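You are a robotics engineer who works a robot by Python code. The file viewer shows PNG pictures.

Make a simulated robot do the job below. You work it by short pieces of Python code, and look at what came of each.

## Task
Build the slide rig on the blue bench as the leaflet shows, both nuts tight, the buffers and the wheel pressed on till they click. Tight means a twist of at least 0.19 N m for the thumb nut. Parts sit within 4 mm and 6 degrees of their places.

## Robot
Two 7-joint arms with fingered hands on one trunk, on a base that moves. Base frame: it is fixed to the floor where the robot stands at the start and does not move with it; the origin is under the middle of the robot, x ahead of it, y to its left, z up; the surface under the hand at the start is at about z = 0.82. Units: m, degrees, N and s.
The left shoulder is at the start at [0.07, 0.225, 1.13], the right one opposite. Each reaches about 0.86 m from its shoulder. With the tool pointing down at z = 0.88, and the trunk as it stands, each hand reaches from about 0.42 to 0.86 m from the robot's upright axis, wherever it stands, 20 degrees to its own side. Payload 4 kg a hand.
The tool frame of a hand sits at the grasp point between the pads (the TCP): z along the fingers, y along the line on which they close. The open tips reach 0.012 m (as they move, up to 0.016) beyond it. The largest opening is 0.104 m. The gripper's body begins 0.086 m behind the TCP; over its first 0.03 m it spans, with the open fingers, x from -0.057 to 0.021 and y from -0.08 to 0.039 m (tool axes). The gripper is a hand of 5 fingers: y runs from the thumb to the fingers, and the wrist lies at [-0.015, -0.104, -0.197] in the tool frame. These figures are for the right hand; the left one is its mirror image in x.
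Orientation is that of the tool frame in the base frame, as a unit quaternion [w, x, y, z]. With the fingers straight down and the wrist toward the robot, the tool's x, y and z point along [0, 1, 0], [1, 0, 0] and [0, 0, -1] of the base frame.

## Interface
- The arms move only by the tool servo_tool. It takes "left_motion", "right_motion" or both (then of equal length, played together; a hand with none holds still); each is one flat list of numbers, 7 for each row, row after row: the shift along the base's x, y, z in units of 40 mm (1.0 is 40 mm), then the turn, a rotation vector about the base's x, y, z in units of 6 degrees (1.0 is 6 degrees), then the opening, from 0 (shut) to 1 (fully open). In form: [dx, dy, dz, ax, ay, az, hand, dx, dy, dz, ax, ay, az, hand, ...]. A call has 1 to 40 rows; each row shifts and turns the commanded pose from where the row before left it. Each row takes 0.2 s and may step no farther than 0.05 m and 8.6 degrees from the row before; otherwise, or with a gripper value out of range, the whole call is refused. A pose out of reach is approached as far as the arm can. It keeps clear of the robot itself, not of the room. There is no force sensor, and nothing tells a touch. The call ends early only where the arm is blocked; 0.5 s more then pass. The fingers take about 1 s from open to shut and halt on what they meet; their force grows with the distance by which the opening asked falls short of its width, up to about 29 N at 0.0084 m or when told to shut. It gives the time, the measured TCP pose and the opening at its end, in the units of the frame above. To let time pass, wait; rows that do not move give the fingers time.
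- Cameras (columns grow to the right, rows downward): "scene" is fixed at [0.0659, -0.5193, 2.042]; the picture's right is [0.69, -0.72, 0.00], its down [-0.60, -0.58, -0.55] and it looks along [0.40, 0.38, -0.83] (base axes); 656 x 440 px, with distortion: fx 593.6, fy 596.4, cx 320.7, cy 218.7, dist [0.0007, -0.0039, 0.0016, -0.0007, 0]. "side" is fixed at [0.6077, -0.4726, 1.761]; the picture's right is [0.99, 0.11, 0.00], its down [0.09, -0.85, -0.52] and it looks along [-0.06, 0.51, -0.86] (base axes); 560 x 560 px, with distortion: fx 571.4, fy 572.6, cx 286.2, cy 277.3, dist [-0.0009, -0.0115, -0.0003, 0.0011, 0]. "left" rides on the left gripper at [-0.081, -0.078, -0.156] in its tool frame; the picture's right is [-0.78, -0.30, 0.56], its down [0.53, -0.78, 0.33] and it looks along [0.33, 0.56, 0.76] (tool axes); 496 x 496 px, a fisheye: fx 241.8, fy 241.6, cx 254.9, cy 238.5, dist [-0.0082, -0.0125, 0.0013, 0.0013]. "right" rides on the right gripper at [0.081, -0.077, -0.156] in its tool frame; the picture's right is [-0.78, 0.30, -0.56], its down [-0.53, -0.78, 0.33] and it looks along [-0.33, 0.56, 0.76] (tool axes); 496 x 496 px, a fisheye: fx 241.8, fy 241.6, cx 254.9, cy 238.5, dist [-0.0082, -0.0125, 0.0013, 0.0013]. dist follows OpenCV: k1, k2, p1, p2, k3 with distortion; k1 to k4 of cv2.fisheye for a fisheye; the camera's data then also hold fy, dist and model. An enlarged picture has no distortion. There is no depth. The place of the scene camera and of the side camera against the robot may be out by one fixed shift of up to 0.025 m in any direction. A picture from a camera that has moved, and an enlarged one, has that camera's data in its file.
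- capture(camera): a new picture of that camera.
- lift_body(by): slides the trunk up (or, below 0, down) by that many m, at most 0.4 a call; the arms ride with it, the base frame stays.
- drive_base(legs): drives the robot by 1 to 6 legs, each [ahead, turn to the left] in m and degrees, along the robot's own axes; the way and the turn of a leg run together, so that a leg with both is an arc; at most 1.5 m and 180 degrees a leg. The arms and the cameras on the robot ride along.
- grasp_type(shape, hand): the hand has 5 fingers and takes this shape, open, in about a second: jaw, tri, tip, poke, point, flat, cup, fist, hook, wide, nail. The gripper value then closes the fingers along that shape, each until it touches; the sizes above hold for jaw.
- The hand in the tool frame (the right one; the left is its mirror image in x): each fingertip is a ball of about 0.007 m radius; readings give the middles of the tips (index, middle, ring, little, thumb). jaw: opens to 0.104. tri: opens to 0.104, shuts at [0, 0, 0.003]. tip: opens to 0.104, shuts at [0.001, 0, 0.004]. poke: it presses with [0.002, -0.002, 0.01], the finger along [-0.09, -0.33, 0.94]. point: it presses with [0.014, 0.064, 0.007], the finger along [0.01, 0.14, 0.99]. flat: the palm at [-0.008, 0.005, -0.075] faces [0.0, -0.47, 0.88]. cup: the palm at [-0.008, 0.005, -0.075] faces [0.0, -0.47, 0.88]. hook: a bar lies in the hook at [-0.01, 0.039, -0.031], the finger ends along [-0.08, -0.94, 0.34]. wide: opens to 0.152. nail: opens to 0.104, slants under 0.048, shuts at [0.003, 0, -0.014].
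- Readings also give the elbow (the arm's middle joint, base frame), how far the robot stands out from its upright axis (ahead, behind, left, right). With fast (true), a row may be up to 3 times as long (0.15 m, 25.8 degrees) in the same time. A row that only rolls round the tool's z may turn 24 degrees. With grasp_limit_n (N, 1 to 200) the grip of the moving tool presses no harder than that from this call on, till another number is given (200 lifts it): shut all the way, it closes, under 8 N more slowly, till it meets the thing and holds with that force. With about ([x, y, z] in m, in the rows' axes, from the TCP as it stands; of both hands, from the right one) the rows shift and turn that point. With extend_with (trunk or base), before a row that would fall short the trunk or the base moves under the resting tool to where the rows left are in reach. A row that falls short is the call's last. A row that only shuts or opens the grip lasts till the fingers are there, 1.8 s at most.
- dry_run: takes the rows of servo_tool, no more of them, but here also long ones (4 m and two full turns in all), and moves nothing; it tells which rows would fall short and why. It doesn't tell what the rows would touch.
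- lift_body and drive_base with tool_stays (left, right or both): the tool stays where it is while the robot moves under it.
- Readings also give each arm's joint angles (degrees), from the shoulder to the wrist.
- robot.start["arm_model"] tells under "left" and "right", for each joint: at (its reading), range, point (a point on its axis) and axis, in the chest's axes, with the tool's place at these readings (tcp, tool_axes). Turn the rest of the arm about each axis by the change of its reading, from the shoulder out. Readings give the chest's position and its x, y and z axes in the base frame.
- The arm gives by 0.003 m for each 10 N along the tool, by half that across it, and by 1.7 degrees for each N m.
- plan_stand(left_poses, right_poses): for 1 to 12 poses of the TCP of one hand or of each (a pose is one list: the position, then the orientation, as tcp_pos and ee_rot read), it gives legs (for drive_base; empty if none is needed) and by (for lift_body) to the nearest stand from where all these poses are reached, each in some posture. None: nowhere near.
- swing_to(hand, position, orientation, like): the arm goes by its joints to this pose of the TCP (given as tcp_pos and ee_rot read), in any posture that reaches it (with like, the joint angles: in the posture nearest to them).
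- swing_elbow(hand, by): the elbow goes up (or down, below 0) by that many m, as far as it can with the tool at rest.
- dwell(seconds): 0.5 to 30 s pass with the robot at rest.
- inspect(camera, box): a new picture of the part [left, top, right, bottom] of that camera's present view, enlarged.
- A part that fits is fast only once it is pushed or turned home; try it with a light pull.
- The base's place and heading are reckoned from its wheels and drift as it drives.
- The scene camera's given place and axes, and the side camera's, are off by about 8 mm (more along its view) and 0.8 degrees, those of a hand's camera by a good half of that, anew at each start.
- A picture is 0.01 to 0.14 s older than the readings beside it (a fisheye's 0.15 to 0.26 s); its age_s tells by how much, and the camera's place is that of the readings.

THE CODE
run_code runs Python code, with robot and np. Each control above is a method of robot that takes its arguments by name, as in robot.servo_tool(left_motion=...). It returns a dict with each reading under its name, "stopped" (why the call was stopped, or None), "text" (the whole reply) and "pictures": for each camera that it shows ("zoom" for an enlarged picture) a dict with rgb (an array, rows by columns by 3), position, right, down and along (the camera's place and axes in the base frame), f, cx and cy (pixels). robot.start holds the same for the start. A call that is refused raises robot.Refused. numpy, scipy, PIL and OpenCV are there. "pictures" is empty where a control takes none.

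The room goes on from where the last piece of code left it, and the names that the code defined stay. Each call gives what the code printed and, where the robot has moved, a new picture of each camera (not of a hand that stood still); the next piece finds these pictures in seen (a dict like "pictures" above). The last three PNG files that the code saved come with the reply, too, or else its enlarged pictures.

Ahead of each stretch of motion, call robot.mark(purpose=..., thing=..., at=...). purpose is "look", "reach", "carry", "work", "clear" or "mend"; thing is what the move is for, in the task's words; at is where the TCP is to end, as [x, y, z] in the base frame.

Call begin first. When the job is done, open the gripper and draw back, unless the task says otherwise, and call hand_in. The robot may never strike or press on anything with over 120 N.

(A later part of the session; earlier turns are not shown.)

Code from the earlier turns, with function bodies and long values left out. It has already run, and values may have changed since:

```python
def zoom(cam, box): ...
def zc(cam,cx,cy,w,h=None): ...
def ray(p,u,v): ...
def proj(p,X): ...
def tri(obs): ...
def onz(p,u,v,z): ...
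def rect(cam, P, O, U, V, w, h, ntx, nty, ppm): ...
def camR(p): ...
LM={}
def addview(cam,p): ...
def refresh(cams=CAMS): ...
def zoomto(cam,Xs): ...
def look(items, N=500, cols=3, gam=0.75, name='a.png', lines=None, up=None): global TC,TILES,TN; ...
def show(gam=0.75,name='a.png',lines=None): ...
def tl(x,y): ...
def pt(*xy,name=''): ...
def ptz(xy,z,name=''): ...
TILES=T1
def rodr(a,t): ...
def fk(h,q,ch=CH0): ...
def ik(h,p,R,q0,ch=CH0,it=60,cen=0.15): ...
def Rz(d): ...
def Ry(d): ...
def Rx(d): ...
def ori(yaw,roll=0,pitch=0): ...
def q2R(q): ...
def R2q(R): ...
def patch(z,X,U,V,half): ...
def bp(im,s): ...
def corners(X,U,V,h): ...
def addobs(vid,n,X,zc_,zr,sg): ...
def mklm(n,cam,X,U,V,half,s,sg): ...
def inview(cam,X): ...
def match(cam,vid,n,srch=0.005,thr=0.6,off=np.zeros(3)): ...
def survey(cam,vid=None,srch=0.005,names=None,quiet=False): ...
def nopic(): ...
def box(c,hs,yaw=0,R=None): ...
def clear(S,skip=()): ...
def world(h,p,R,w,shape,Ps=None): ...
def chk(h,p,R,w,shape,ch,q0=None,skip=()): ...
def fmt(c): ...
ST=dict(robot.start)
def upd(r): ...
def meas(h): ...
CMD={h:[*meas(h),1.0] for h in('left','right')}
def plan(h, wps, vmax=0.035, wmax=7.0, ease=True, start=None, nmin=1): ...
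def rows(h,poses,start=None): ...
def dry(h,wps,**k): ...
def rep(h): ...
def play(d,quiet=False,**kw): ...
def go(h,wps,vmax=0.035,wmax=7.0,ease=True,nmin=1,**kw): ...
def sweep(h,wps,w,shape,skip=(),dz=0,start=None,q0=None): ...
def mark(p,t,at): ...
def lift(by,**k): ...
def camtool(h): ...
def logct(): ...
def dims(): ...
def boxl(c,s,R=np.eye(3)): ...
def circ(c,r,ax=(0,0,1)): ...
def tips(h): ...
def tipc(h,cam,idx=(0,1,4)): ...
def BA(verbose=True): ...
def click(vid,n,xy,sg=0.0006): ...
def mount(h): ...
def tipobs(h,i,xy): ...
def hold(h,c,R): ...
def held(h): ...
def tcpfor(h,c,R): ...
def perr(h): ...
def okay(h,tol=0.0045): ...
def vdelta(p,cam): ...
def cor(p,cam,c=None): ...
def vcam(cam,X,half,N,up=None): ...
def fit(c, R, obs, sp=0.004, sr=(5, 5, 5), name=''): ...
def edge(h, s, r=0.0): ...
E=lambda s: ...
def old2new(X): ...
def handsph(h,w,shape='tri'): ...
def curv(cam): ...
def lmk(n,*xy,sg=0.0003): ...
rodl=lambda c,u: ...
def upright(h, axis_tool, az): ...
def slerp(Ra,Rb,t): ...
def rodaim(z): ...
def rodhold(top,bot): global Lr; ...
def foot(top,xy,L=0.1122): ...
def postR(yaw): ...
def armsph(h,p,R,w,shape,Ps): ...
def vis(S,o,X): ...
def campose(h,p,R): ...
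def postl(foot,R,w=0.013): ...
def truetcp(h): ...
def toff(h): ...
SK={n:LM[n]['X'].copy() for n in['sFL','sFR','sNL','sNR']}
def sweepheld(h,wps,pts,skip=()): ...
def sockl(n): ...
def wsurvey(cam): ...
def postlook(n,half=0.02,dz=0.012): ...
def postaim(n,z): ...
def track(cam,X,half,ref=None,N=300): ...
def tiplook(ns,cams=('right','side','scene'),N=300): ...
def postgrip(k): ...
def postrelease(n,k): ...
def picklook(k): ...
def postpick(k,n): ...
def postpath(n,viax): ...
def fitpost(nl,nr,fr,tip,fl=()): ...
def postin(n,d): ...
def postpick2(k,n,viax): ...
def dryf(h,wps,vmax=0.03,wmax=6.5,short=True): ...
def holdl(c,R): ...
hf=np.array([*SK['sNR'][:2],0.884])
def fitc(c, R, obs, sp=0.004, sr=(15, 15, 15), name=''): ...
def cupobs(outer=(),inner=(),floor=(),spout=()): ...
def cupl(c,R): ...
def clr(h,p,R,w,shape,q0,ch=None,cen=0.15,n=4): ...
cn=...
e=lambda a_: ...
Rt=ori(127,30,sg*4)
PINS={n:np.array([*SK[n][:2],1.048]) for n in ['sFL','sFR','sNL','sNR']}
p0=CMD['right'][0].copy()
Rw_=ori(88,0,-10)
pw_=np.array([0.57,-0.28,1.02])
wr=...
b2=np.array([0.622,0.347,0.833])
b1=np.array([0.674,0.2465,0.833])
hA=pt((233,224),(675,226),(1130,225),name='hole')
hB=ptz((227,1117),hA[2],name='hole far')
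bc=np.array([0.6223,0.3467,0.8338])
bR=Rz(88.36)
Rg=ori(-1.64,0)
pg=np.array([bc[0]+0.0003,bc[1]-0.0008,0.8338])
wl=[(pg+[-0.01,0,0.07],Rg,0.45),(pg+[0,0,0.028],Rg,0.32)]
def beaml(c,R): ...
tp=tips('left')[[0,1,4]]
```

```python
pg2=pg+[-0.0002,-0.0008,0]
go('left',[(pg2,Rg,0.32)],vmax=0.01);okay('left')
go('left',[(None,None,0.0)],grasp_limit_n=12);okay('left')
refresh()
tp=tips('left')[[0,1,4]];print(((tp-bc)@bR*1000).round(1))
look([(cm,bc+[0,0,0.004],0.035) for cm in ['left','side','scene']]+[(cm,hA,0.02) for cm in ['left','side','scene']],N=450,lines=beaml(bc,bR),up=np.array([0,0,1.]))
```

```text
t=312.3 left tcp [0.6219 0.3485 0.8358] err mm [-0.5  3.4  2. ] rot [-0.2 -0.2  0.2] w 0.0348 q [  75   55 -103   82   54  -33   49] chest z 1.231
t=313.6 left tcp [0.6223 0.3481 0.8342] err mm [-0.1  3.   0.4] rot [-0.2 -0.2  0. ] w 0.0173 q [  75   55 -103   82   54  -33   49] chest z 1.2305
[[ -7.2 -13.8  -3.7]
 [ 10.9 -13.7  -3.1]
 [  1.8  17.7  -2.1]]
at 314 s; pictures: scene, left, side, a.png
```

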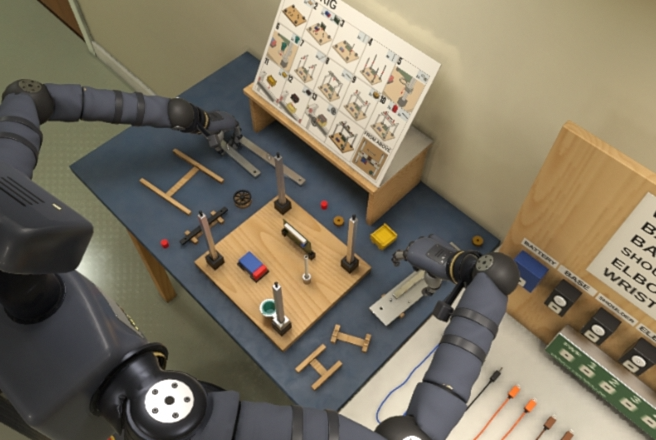

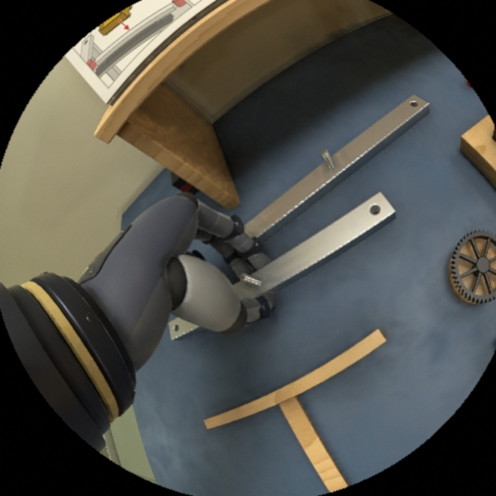

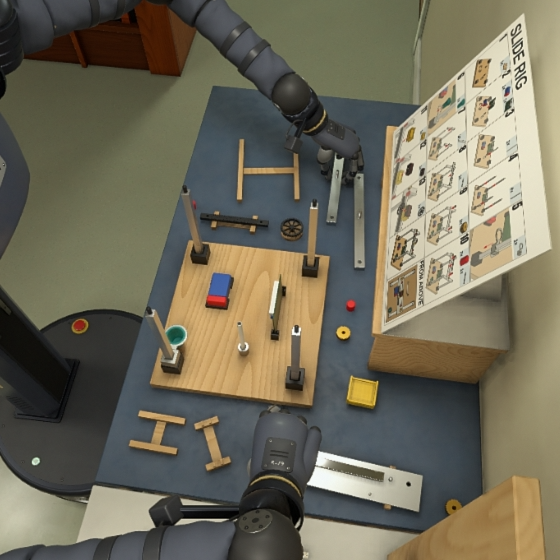

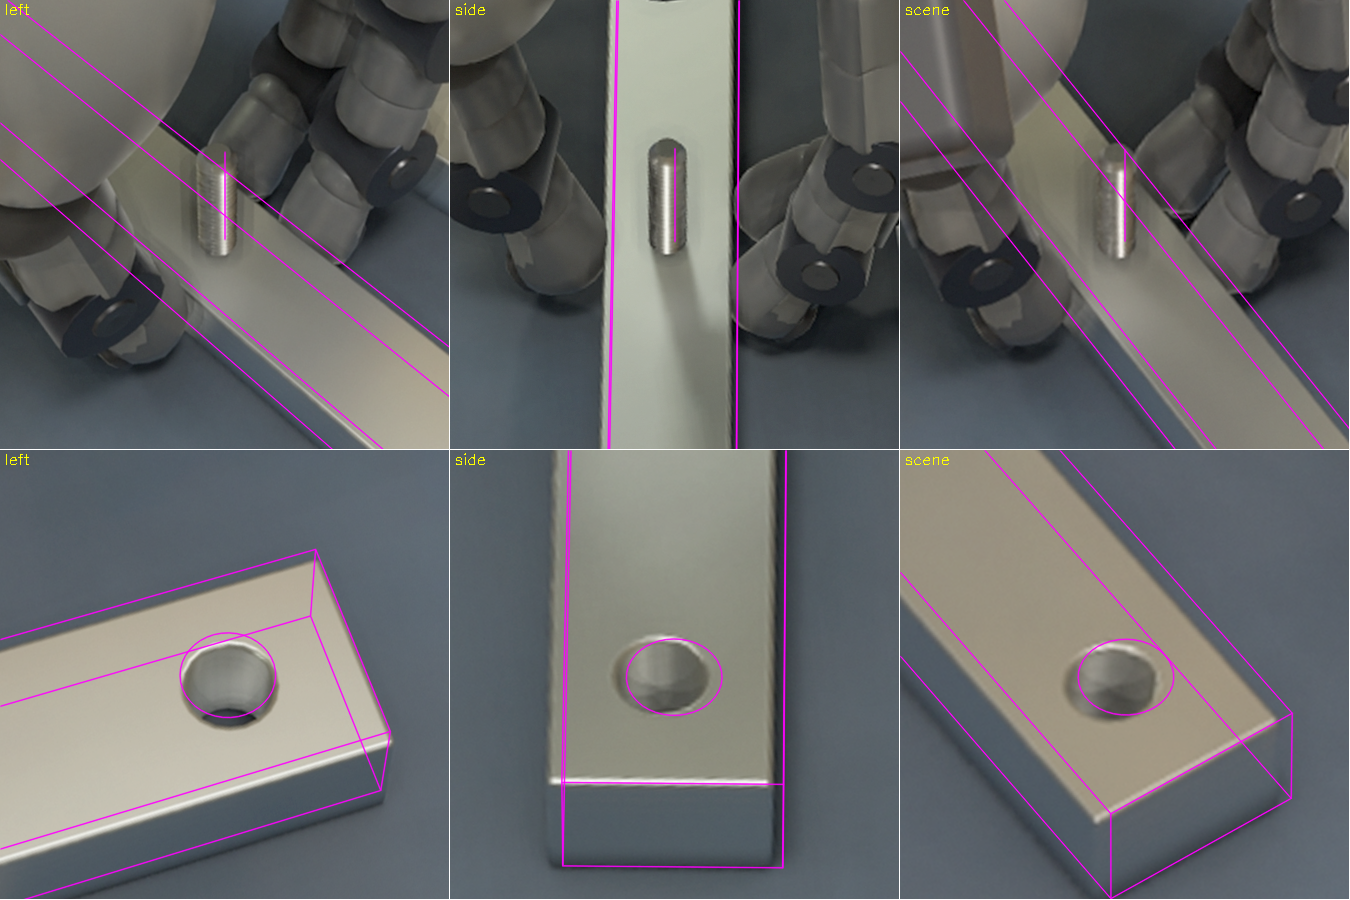

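```python
hold('left',bc+[-0.0012,0,0],bR)
look([(cm,[*SK[n][:2],1.05],0.014) for cm in ['side','scene','right'] for n in ['sNR','sFR','sNL','sFL']],N=380,cols=4,lines=[[[*SK[n][:2],1.056]] for n in PINS],up=np.array([0,0,1.]),gam=0.55)
```

```text
at 314 s; pictures: a.png
```

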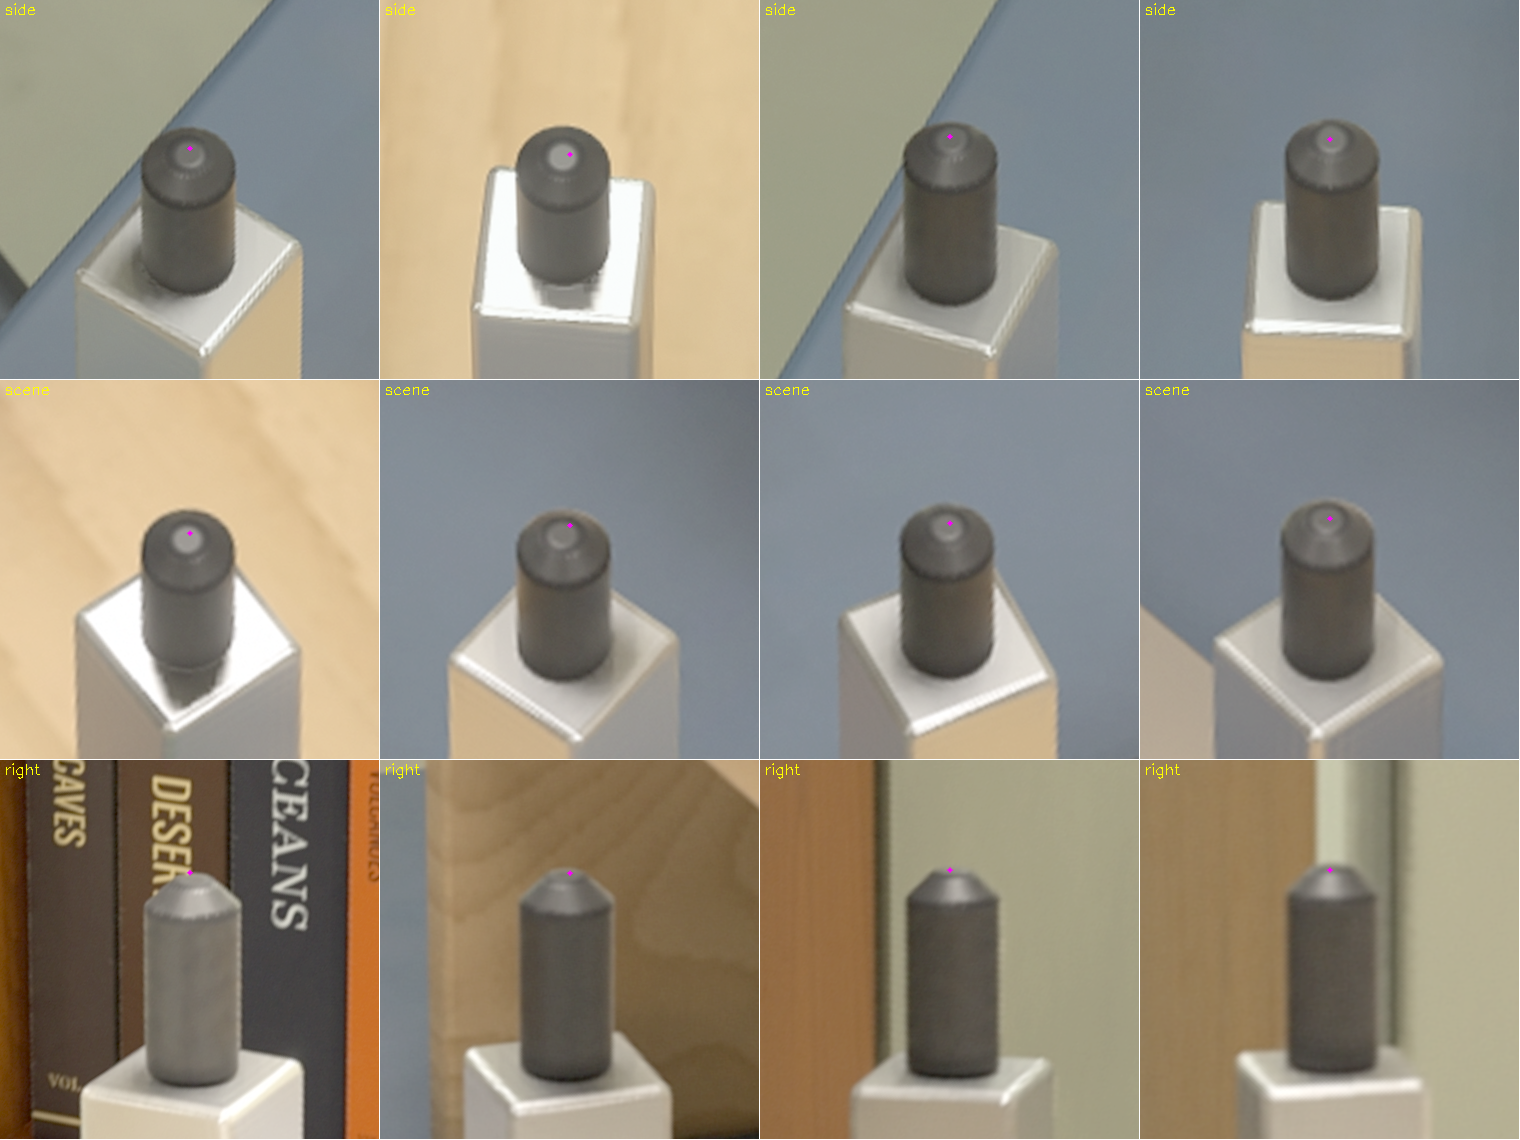

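```python
PIN={'NR':np.array([0.3675,-0.1141,1.0557]),'FR':np.array([0.5801,-0.1197,1.0557]),'NL':np.array([0.3734,0.1102,1.0558]),'FL':np.array([0.5857,0.1049,1.0560])}
mR=(PIN['NR']+PIN['FR'])/2;yR=np.degrees(np.arctan2(*(PIN['FR']-PIN['NR'])[[1,0]]));mL=(PIN['NL']+PIN['FL'])/2;yL=np.degrees(np.arctan2(*(PIN['FL']-PIN['NL'])[[1,0]]));print(mR,yR,mL,yL)
pH,RH=tcpfor('left',mR+[0,0,0.0125+0.006],Rz(yR))
mark('carry','beam',pH-[0,0,0.021])
p0=CMD['left'][0].copy()
go('left',[(p0+[0,0,0.035],None,None)],vmax=0.011)
refresh(['left','side','scene']);c,R=held('left')
look([(cm,c+R@[s*0.106,0,0],0.022) for s in(-1,0) for cm in ['left','side','scene']],N=450,lines=beaml(c,R),up=np.array([0,0,1.]))
wps=[([0.60,0.34,0.98],Rg,None),([0.565,0.29,1.085],ori(-15),None),([0.51,0.13,1.11],ori(-55),None),(pH+[0.003,0.05,0.025],ori(-88),None),(pH,RH,None)]
BP=[[x,0,-0.006,0.012] for x in np.linspace(-0.11,0.11,15)]
sweep('left',wps,0.02,'tri');sweepheld('left',wps,BP,skip=('bench',));print(dryf('left',wps+[(pH-[0,0,0.022],RH,None)]))
```

```text
[ 0.4738 -0.1169  1.0557] -1.5088531992653318 [0.4796 0.1076 1.0559] -1.4300733376314239
t=315.0 left tcp [0.6234 0.3475 0.8688] err mm [1.  2.4 0. ] rot [-0.2 -0.2  0. ] w 0.0168 q [  78   57 -102   85   57  -37   47] chest z 1.2305
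sweep left clear (0.0387, 'shelf', 3, 0) margin 33 err 0.0 q [ 83.  12. -74.  89.  93. -68. -17.]
held clear (0.0012, 'psFR', 14, 66)
25 every row is in reach
True
at 315 s; pictures: scene, left, side, a.png
```

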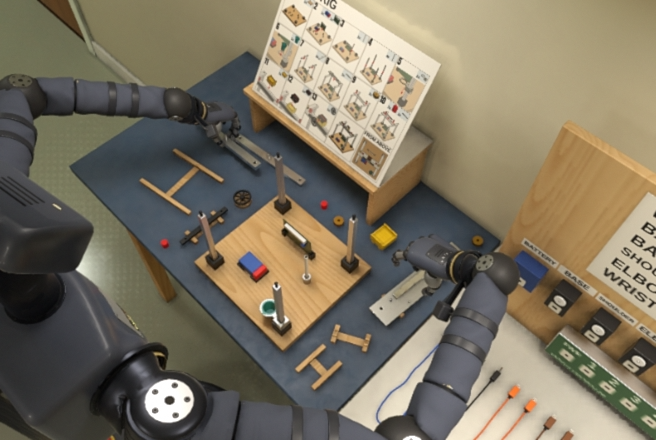

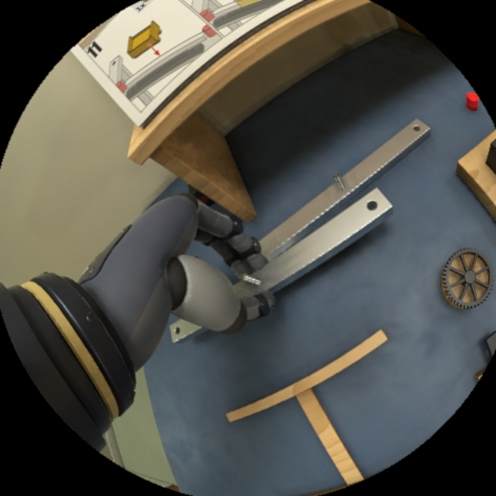

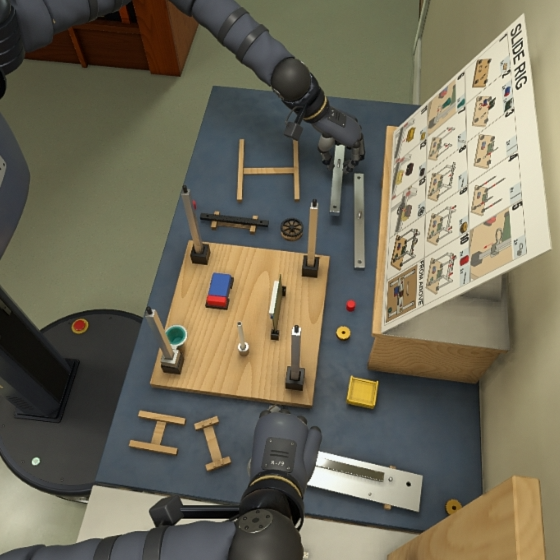

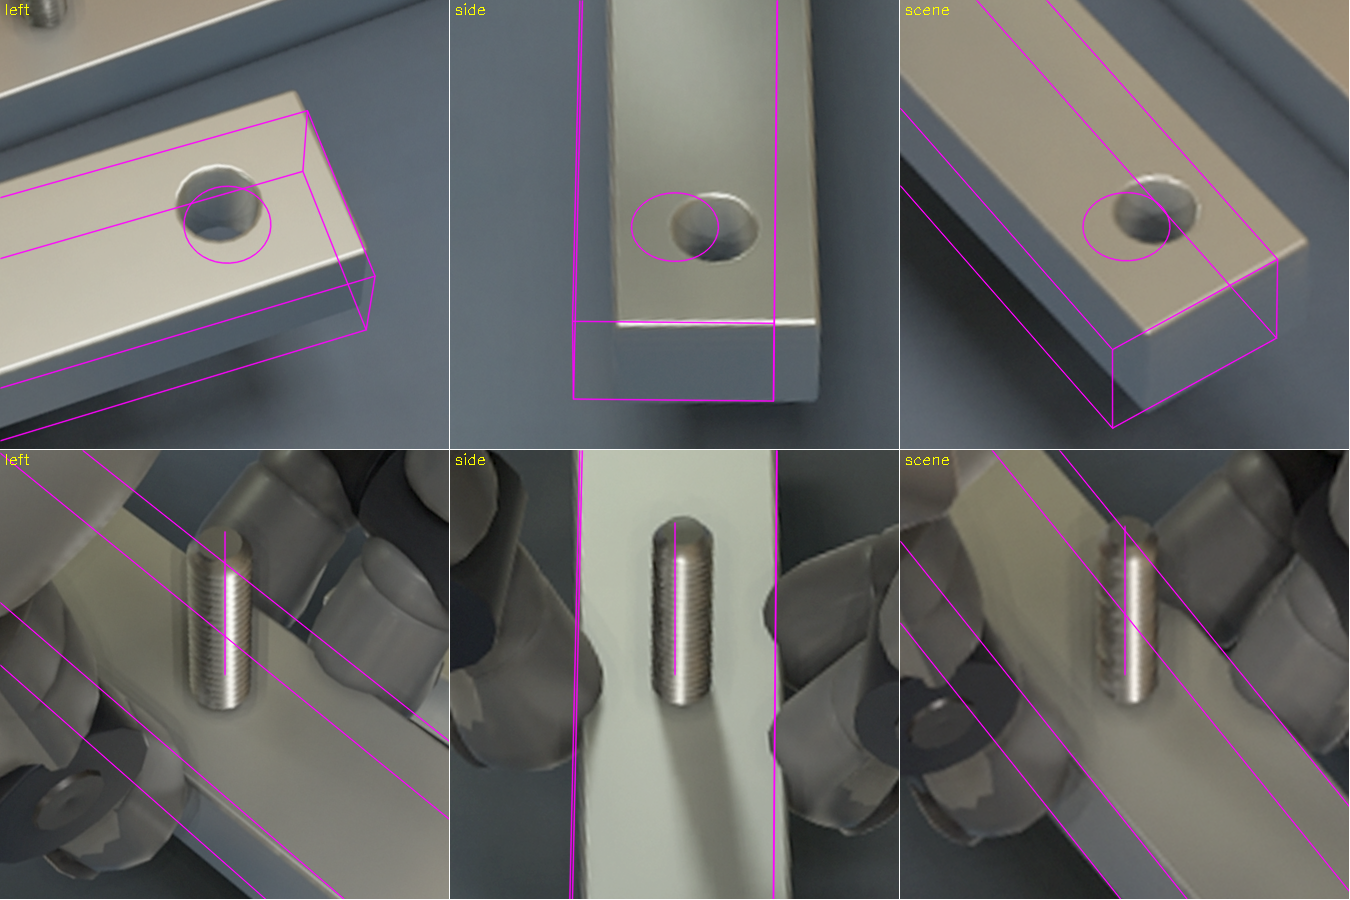

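```python
def inhand(h,cam,pts,half=0.015,N=300):
    c,R=held(h);return [(cam,c+R@np.array(p),half) for p in pts]
o1=ray(*tl(219,688));o2=ray(*tl(219,204));o3=ray(*tl(219,545));pm,Rm_=meas('left')
D0=[Rm_.T@o[1] for o in (o1,o2,o3)];O0=Rm_.T@(o1[0]-pm)
go('left',[([0.595,0.335,1.0],ori(-3),None)],vmax=0.025)
refresh(['left','side','scene']);c,R=held('left');pm,Rm_=meas('left')
look([(cm,c+R@[s*0.106,0,0],0.022) for s in(-1,0) for cm in ['left','side','scene']],N=450,lines=beaml(c,R),up=np.array([0,0,1.]))
for i,d,L in [(3,D0[0],0.19),(0,D0[1],0.19),(3,D0[2],0.18)]: print(proj(TILES[i],np.array([pm+Rm_@(O0+d*L)])).round(0)+[0,450*(i//3)])
```

```text
t=316.8 left tcp [0.5959 0.3352 1.0006] err mm [0.9 0.2 0.6] rot [-0.2 -0.3  0. ] w 0.0163 q [ 92  65 -98 100  66 -53  41] chest z 1.2283
[[234. 698.]]
[[240. 196.]]
[[236. 555.]]
at 317 s; pictures: scene, left, side, a.png
```

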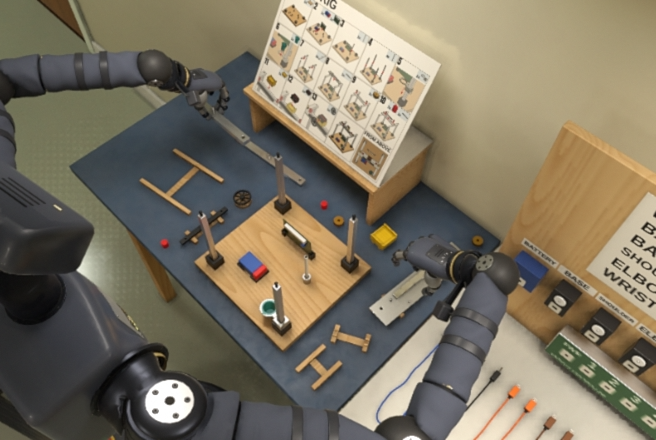

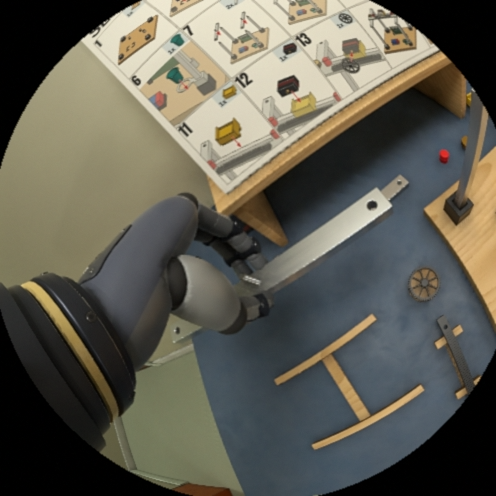

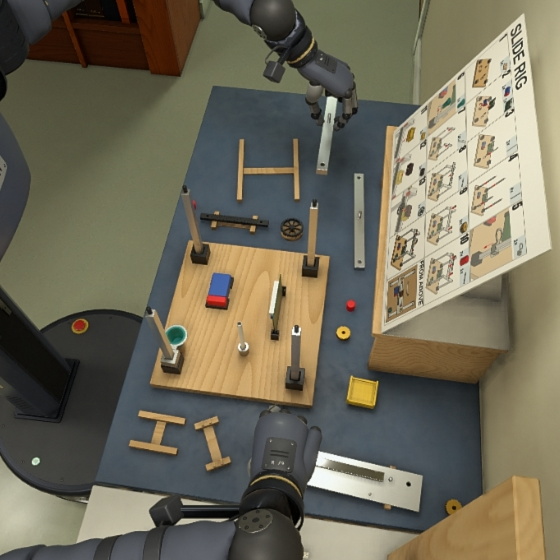

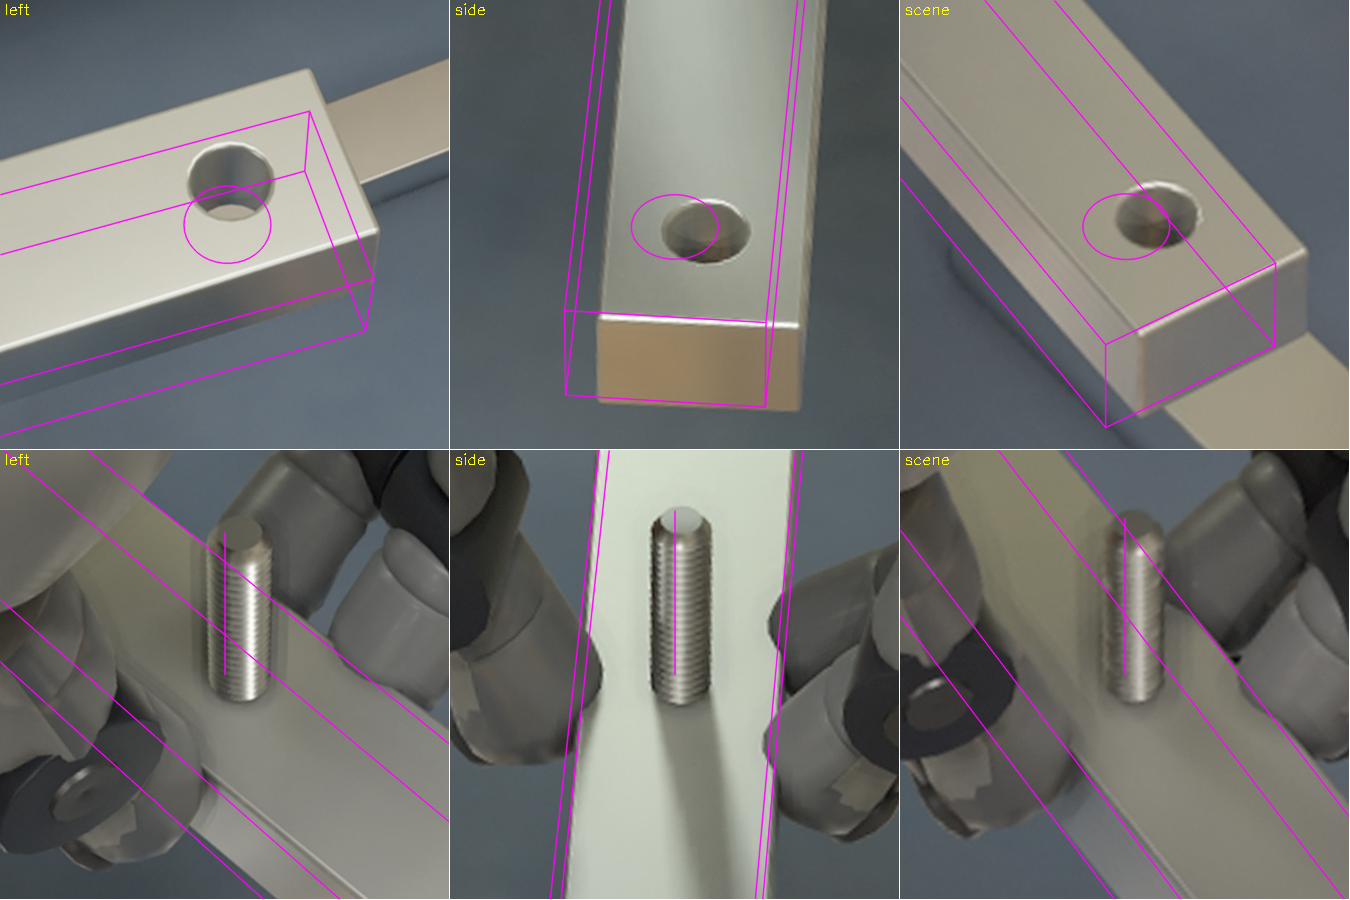

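```python
hold('left',c+[0.0007,-0.0003,-0.0004],Rz(1.35)@R)
pH,RH=tcpfor('left',mR+[0,0,0.0125+0.006],Rz(yR))
wps=wps[1:-1]+[(pH,RH,None)]
go('left',wps,vmax=0.028,wmax=6)
robot.dwell(seconds=0.5);refresh()
def beamlook(ends,N=420,half=0.02,cams=('left','side','scene','right'),z=-0.01):
    c,R=held('left')
    look([(cm,c+R@[s*0.106,0,z],half) for s in(-1,1) for cm in cams],N=N,cols=len(cams),lines=beaml(c,R)+[[PIN[n]] for n in ends],up=np.array([0,0,1.]),gam=0.6)
    return c,R
c,R=beamlook(['NR','FR'])
```

```text
t=321.4 left tcp [ 0.4737 -0.1162  1.0736] err mm [ 1.2  1.3 -1. ] rot [-0.2  0.2 -0. ] w 0.0164 q [ 93  14 -87  88 106 -59 -21] chest z 1.2288
at 322 s; pictures: scene, left, side, a.png
```

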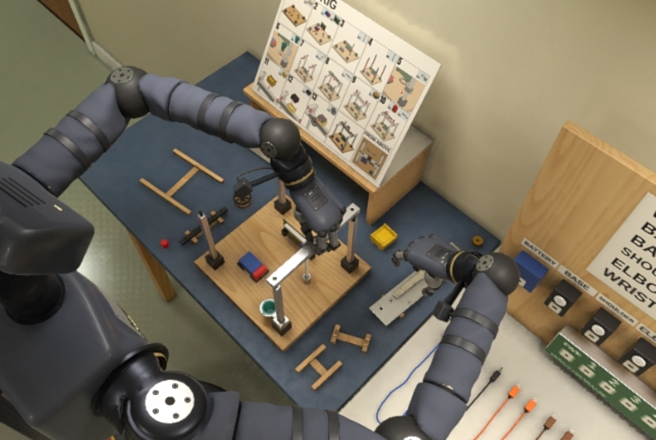

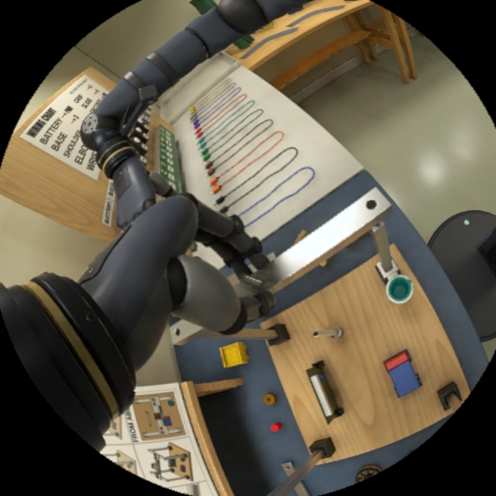

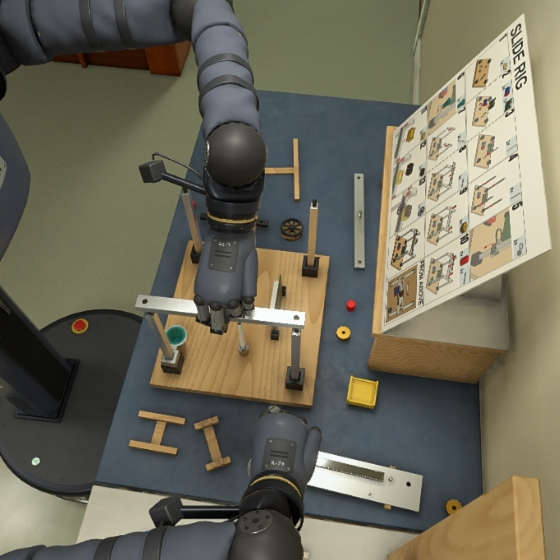

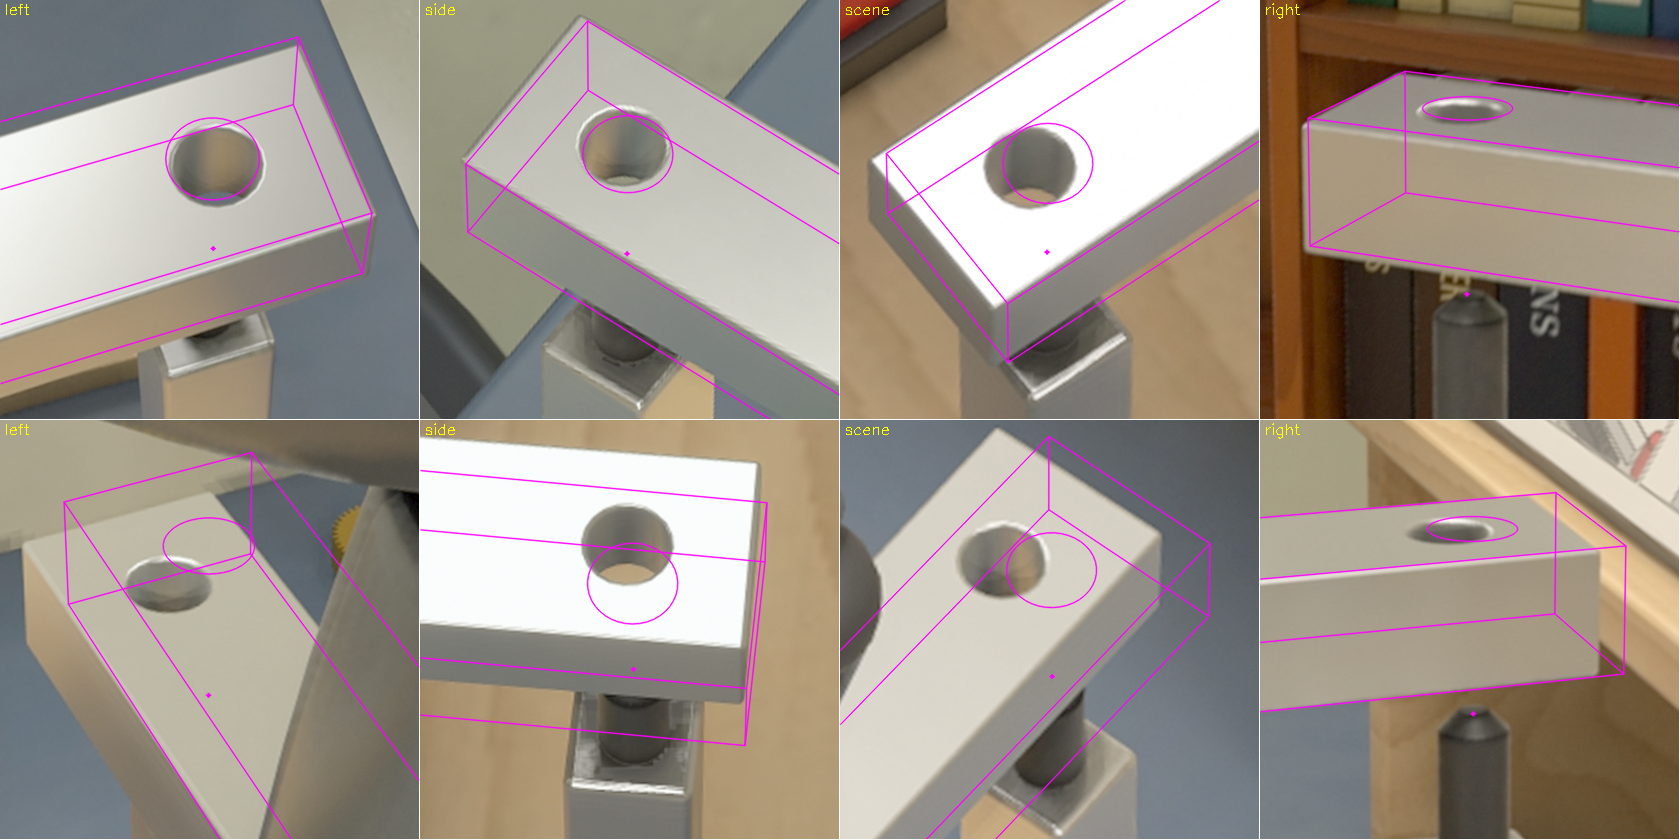

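```python
HL=0.10625
def beamfit(c,R,near,far,extra=()):
    obs=[(p,(-HL,0,0)) for p in near]+[(p,(HL,0,0)) for p in far]+list(extra)
    return fit(c,R,obs,sr=(3,3,3),name='beam')
ex=[((1304,125),(-0.118,-0.0098,0)),((1304,252),(-0.118,-0.0098,-0.0125)),((1600,557),(0.118,-0.0098,0)),((1599,672),(0.118,-0.0098,-0.0125)),((1404,71),(-0.118,0.0098,0)),((741,648),(0.118,-0.0098,0)),((741,702),(0.118,-0.0098,-0.0125)),((759,463),(0.118,0.0098,0))]
c2,R2=beamfit(c,R,[(623,146),(1030,167),(1462,112)],[(627,544),(1002,560),(1450,531)],ex)
for s,n in [(-1,'NR'),(1,'FR')]: print(n,((c2+R2@[s*HL,0,-0.0125]-PIN[n])*1000).round(1))
hold('left',c2,R2)
p,Rt=tcpfor('left',mR+[0,0,0.0125+0.002],Rz(yR))
go('left',[(p,Rt,None)],vmax=0.002,wmax=1)
robot.dwell(seconds=0.5);refresh()
c,R=beamlook(['NR','FR'])
```

```text
beam fit [ 0.4729 -0.114   1.073 ] shift [-0.9  2.9 -1.2] rot [1.5 0.2 1. ] sd [0.1 0.1 0.1] [0.8 0.1 0.1] res [ 0.2  0.1  0.   0.4 -0.   0.1  0.1  0.  -0.   0.  -0.1 -0.   0.2 -0.2  0.  -0.3  0.1 -0.1  0.   0.  -0.   0.3  0.2  0.1 -0.1  0.2  0.5 -0.4  0.  -0.4 -0.5
 -0.3 -0.2  0.1 -0.  -0.  -0.  -0.1 -0.  -0.   0.1  0.1]
NR [-0.9  1.3  5.2]
FR [-1.   5.1  4.4]
t=322.9 left tcp [ 0.4738 -0.1184  1.0716] err mm [ 0.5  1.9 -0.3] rot [ 0.2  0.1 -0. ] w 0.0164 q [ 92  14 -87  88 106 -58 -22] chest z 1.2288
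at 323 s; pictures: scene, left, side, a.png
```

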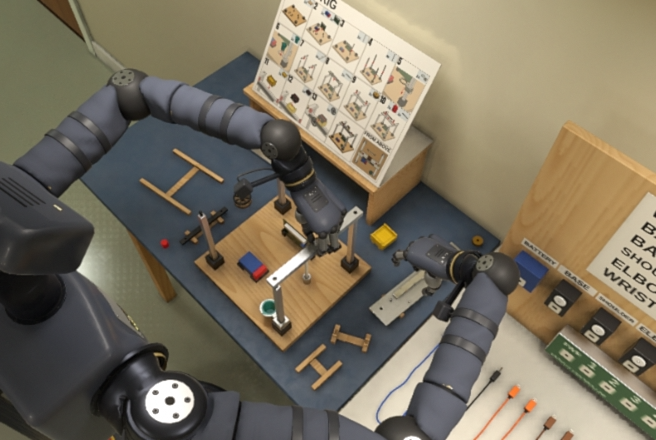

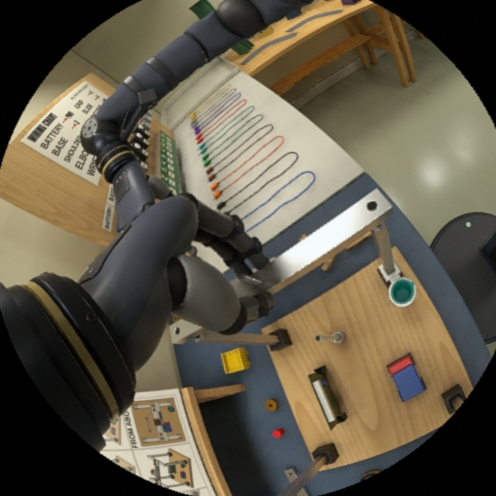

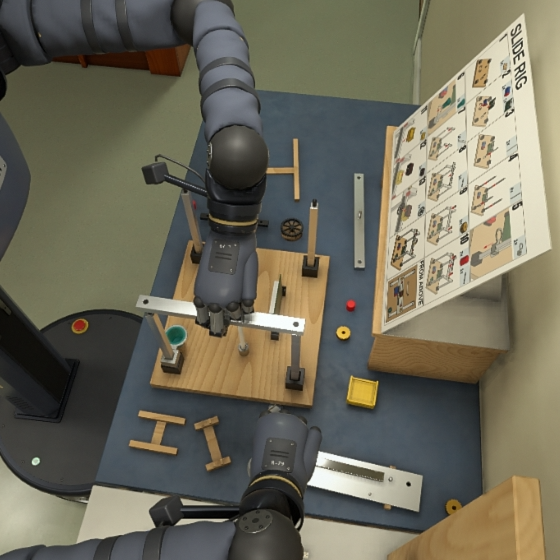

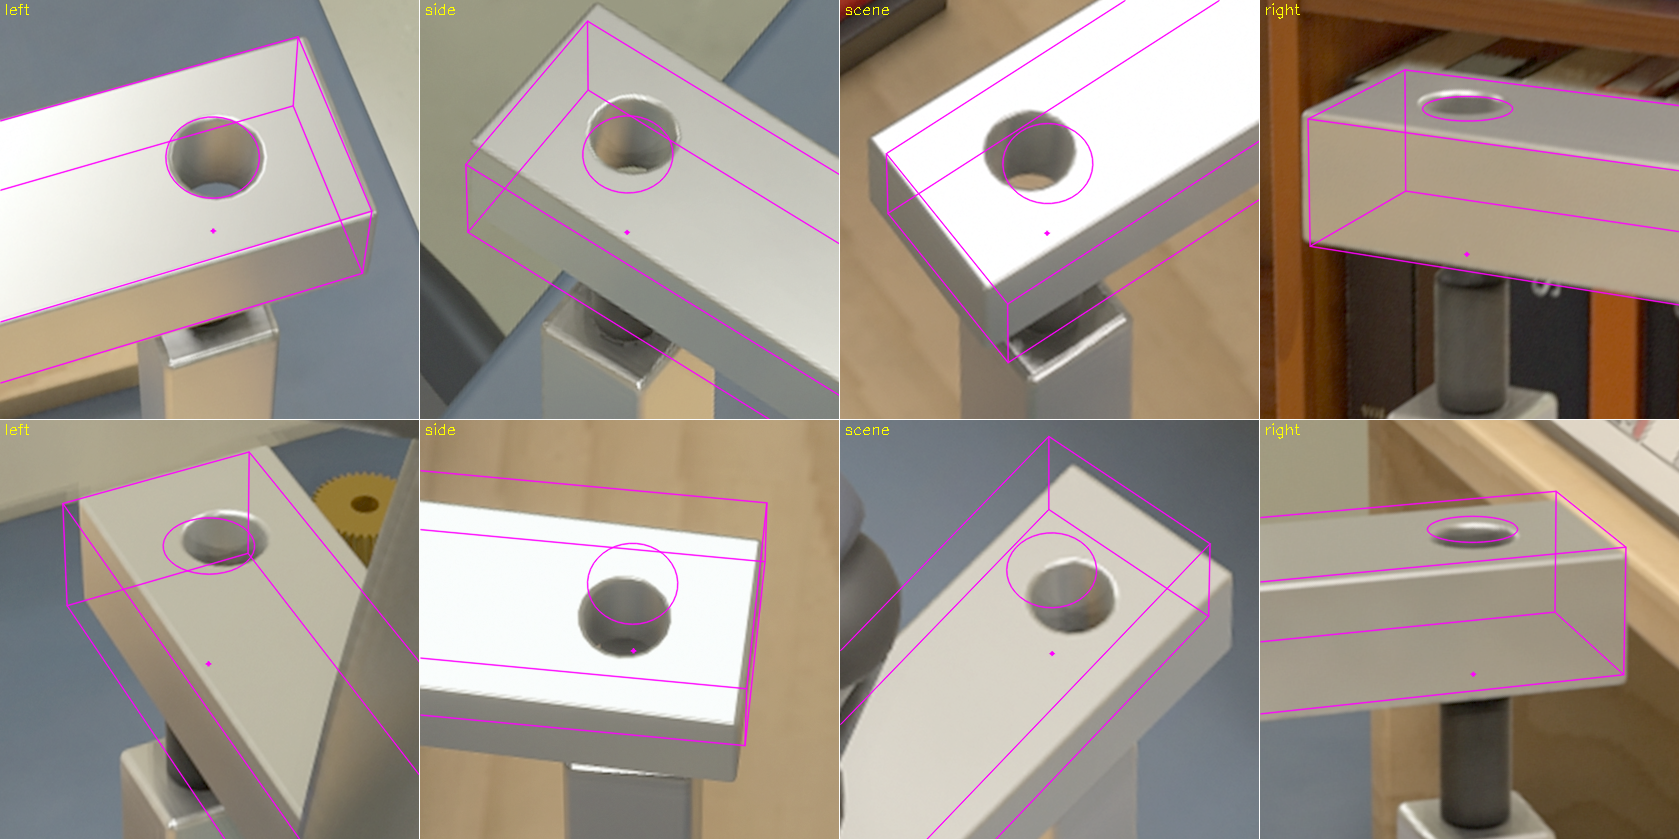

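```python
ex=[((1304,112),(-0.118,-0.0098,0)),((1304,240),(-0.118,-0.0098,-0.0125)),((1626,552),(0.118,-0.0098,0)),((1625,682),(0.118,-0.0098,-0.0125)),((734,724),(0.118,-0.0098,0)),((735,780),(0.118,-0.0098,-0.0125)),((759,541),(0.118,0.0098,0))]
c2,R2=beamfit(c,R,[(634,134),(1030,150),(1462,101)],[(624,616),(1072,595),(1472,535)],ex)
for s,n in [(-1,'NR'),(1,'FR')]: print(n,((c2+R2@[s*HL,0,-0.0125]-PIN[n])*1000).round(1))
print(np.array(ST['left_fingertips'])[[0,1,4]].round(4))
nopic()
```

```text
beam fit [ 0.4729 -0.1178  1.0704] shift [-0.9 -0.9  0.2] rot [-1.  -0.  -1.4] sd [0.1 0.2 0.2] [1.1 0.1 0.1] res [-0.1 -0.4 -0.2 -0.2 -0.3 -0.2  0.5  0.2 -0.1 -0.5  0.1  0.1  0.3 -0.1  0.1  0.2 -0.1 -0.1  0.3  0.2  0.2  0.4  0.3  0.3  0.2 -0.1 -0.1  0.2 -0.1 -0.1 -0.3
  0.2  0.1 -0.6 -0.  -0.  -0.3  0.3  0.2]
NR [-0.7  1.4  2.1]
FR [-1.  -3.7  2.4]
[[-0.0088  0.0134  0.0044]
 [ 0.0094  0.0136  0.0038]
 [-0.0011 -0.0161  0.0031]]
at 323 s; pictures: n.png
```

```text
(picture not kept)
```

```python
hold('left',mR+[0,0,0.0125+0.0022]-[0.0007,0.001,0],Rz(yR-0.8))
p,Rt=tcpfor('left',mR+[0,0,0.0125+0.0018],Rz(yR))
go('left',[(p,Rt,None)],vmax=0.001,wmax=0.4,ease=False)
robot.dwell(seconds=0.5);refresh()
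c,R=beamlook(['NR','FR'],cams=('side','scene','right'))
```

```text
t=324.3 left tcp [ 0.4742 -0.1186  1.0702] err mm [ 0.2  0.7 -1.3] rot [-0.2  0.2 -0.3] w 0.0162 q [ 92  14 -87  89 106 -58 -22] chest z 1.2288
at 325 s; pictures: scene, side, a.png
```

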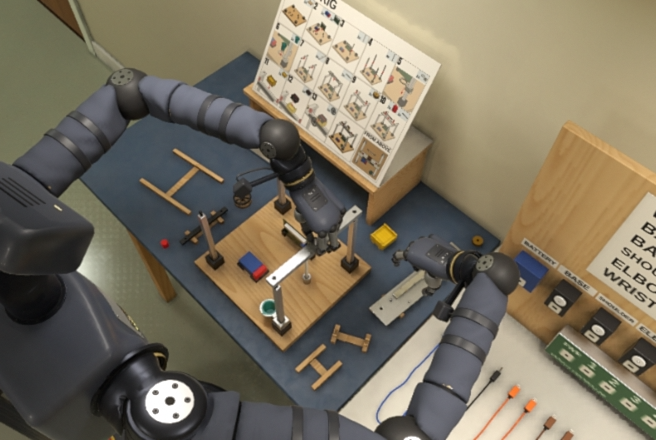

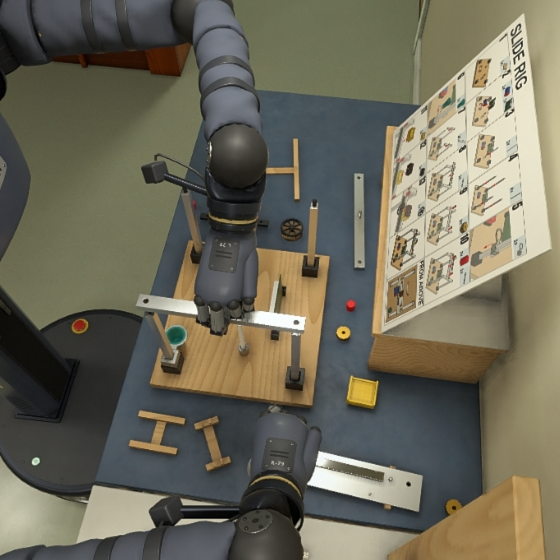

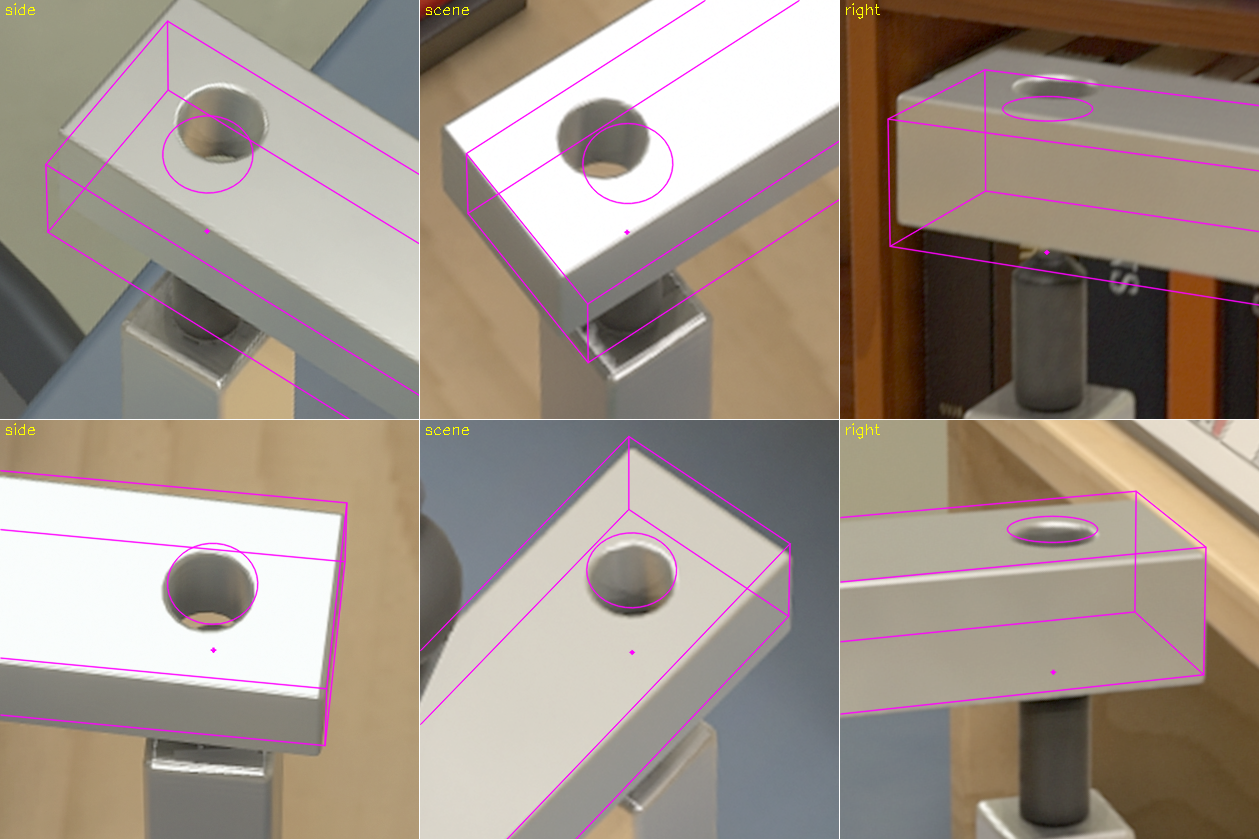

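```python
c2,R2=beamfit(c,R,[(221,123),(603,138),(1054,87)],[(208,590),(631,578),(1053,533)])
for s,n in [(-1,'NR'),(1,'FR')]: print(n,((c2+R2@[s*HL,0,-0.0125]-PIN[n])*1000).round(1))
p=CMD['left'][0]+[0.0002,-0.0009,0];Rt=Rz(0.45)@CMD['left'][1]
go('left',[(p-[0,0,0.001],Rt,None),(p-[0,0,0.008],Rt,None)],vmax=0.0016,wmax=0.3,ease=False)
refresh()
c,R=beamlook(['NR','FR'],cams=('side','scene','right'))
```

```text
beam fit [ 0.4733 -0.1157  1.0705] shift [-0.5  1.2  0.5] rot [ 0.   0.4 -0.9] sd [0.1 0.2 0.2] [3.  0.2 0.1] res [ 0.  -0.  -0.   0.2 -0.1  0.   0.2  0.1 -0.  -0.2  0.   0.   0.1 -0.1  0.  -0.4  0.1 -0. ]
NR [-0.4  2.9  3.1]
FR [-0.7 -0.6  1.6]
t=326.5 left tcp [ 0.4747 -0.118   1.0634] err mm [ 0.5  2.2 -0.1] rot [-0.2  0.2 -0.1] w 0.0155 q [ 92  14 -87  89 105 -57 -22] chest z 1.2288
at 326 s; pictures: scene, left, side, a.png
```

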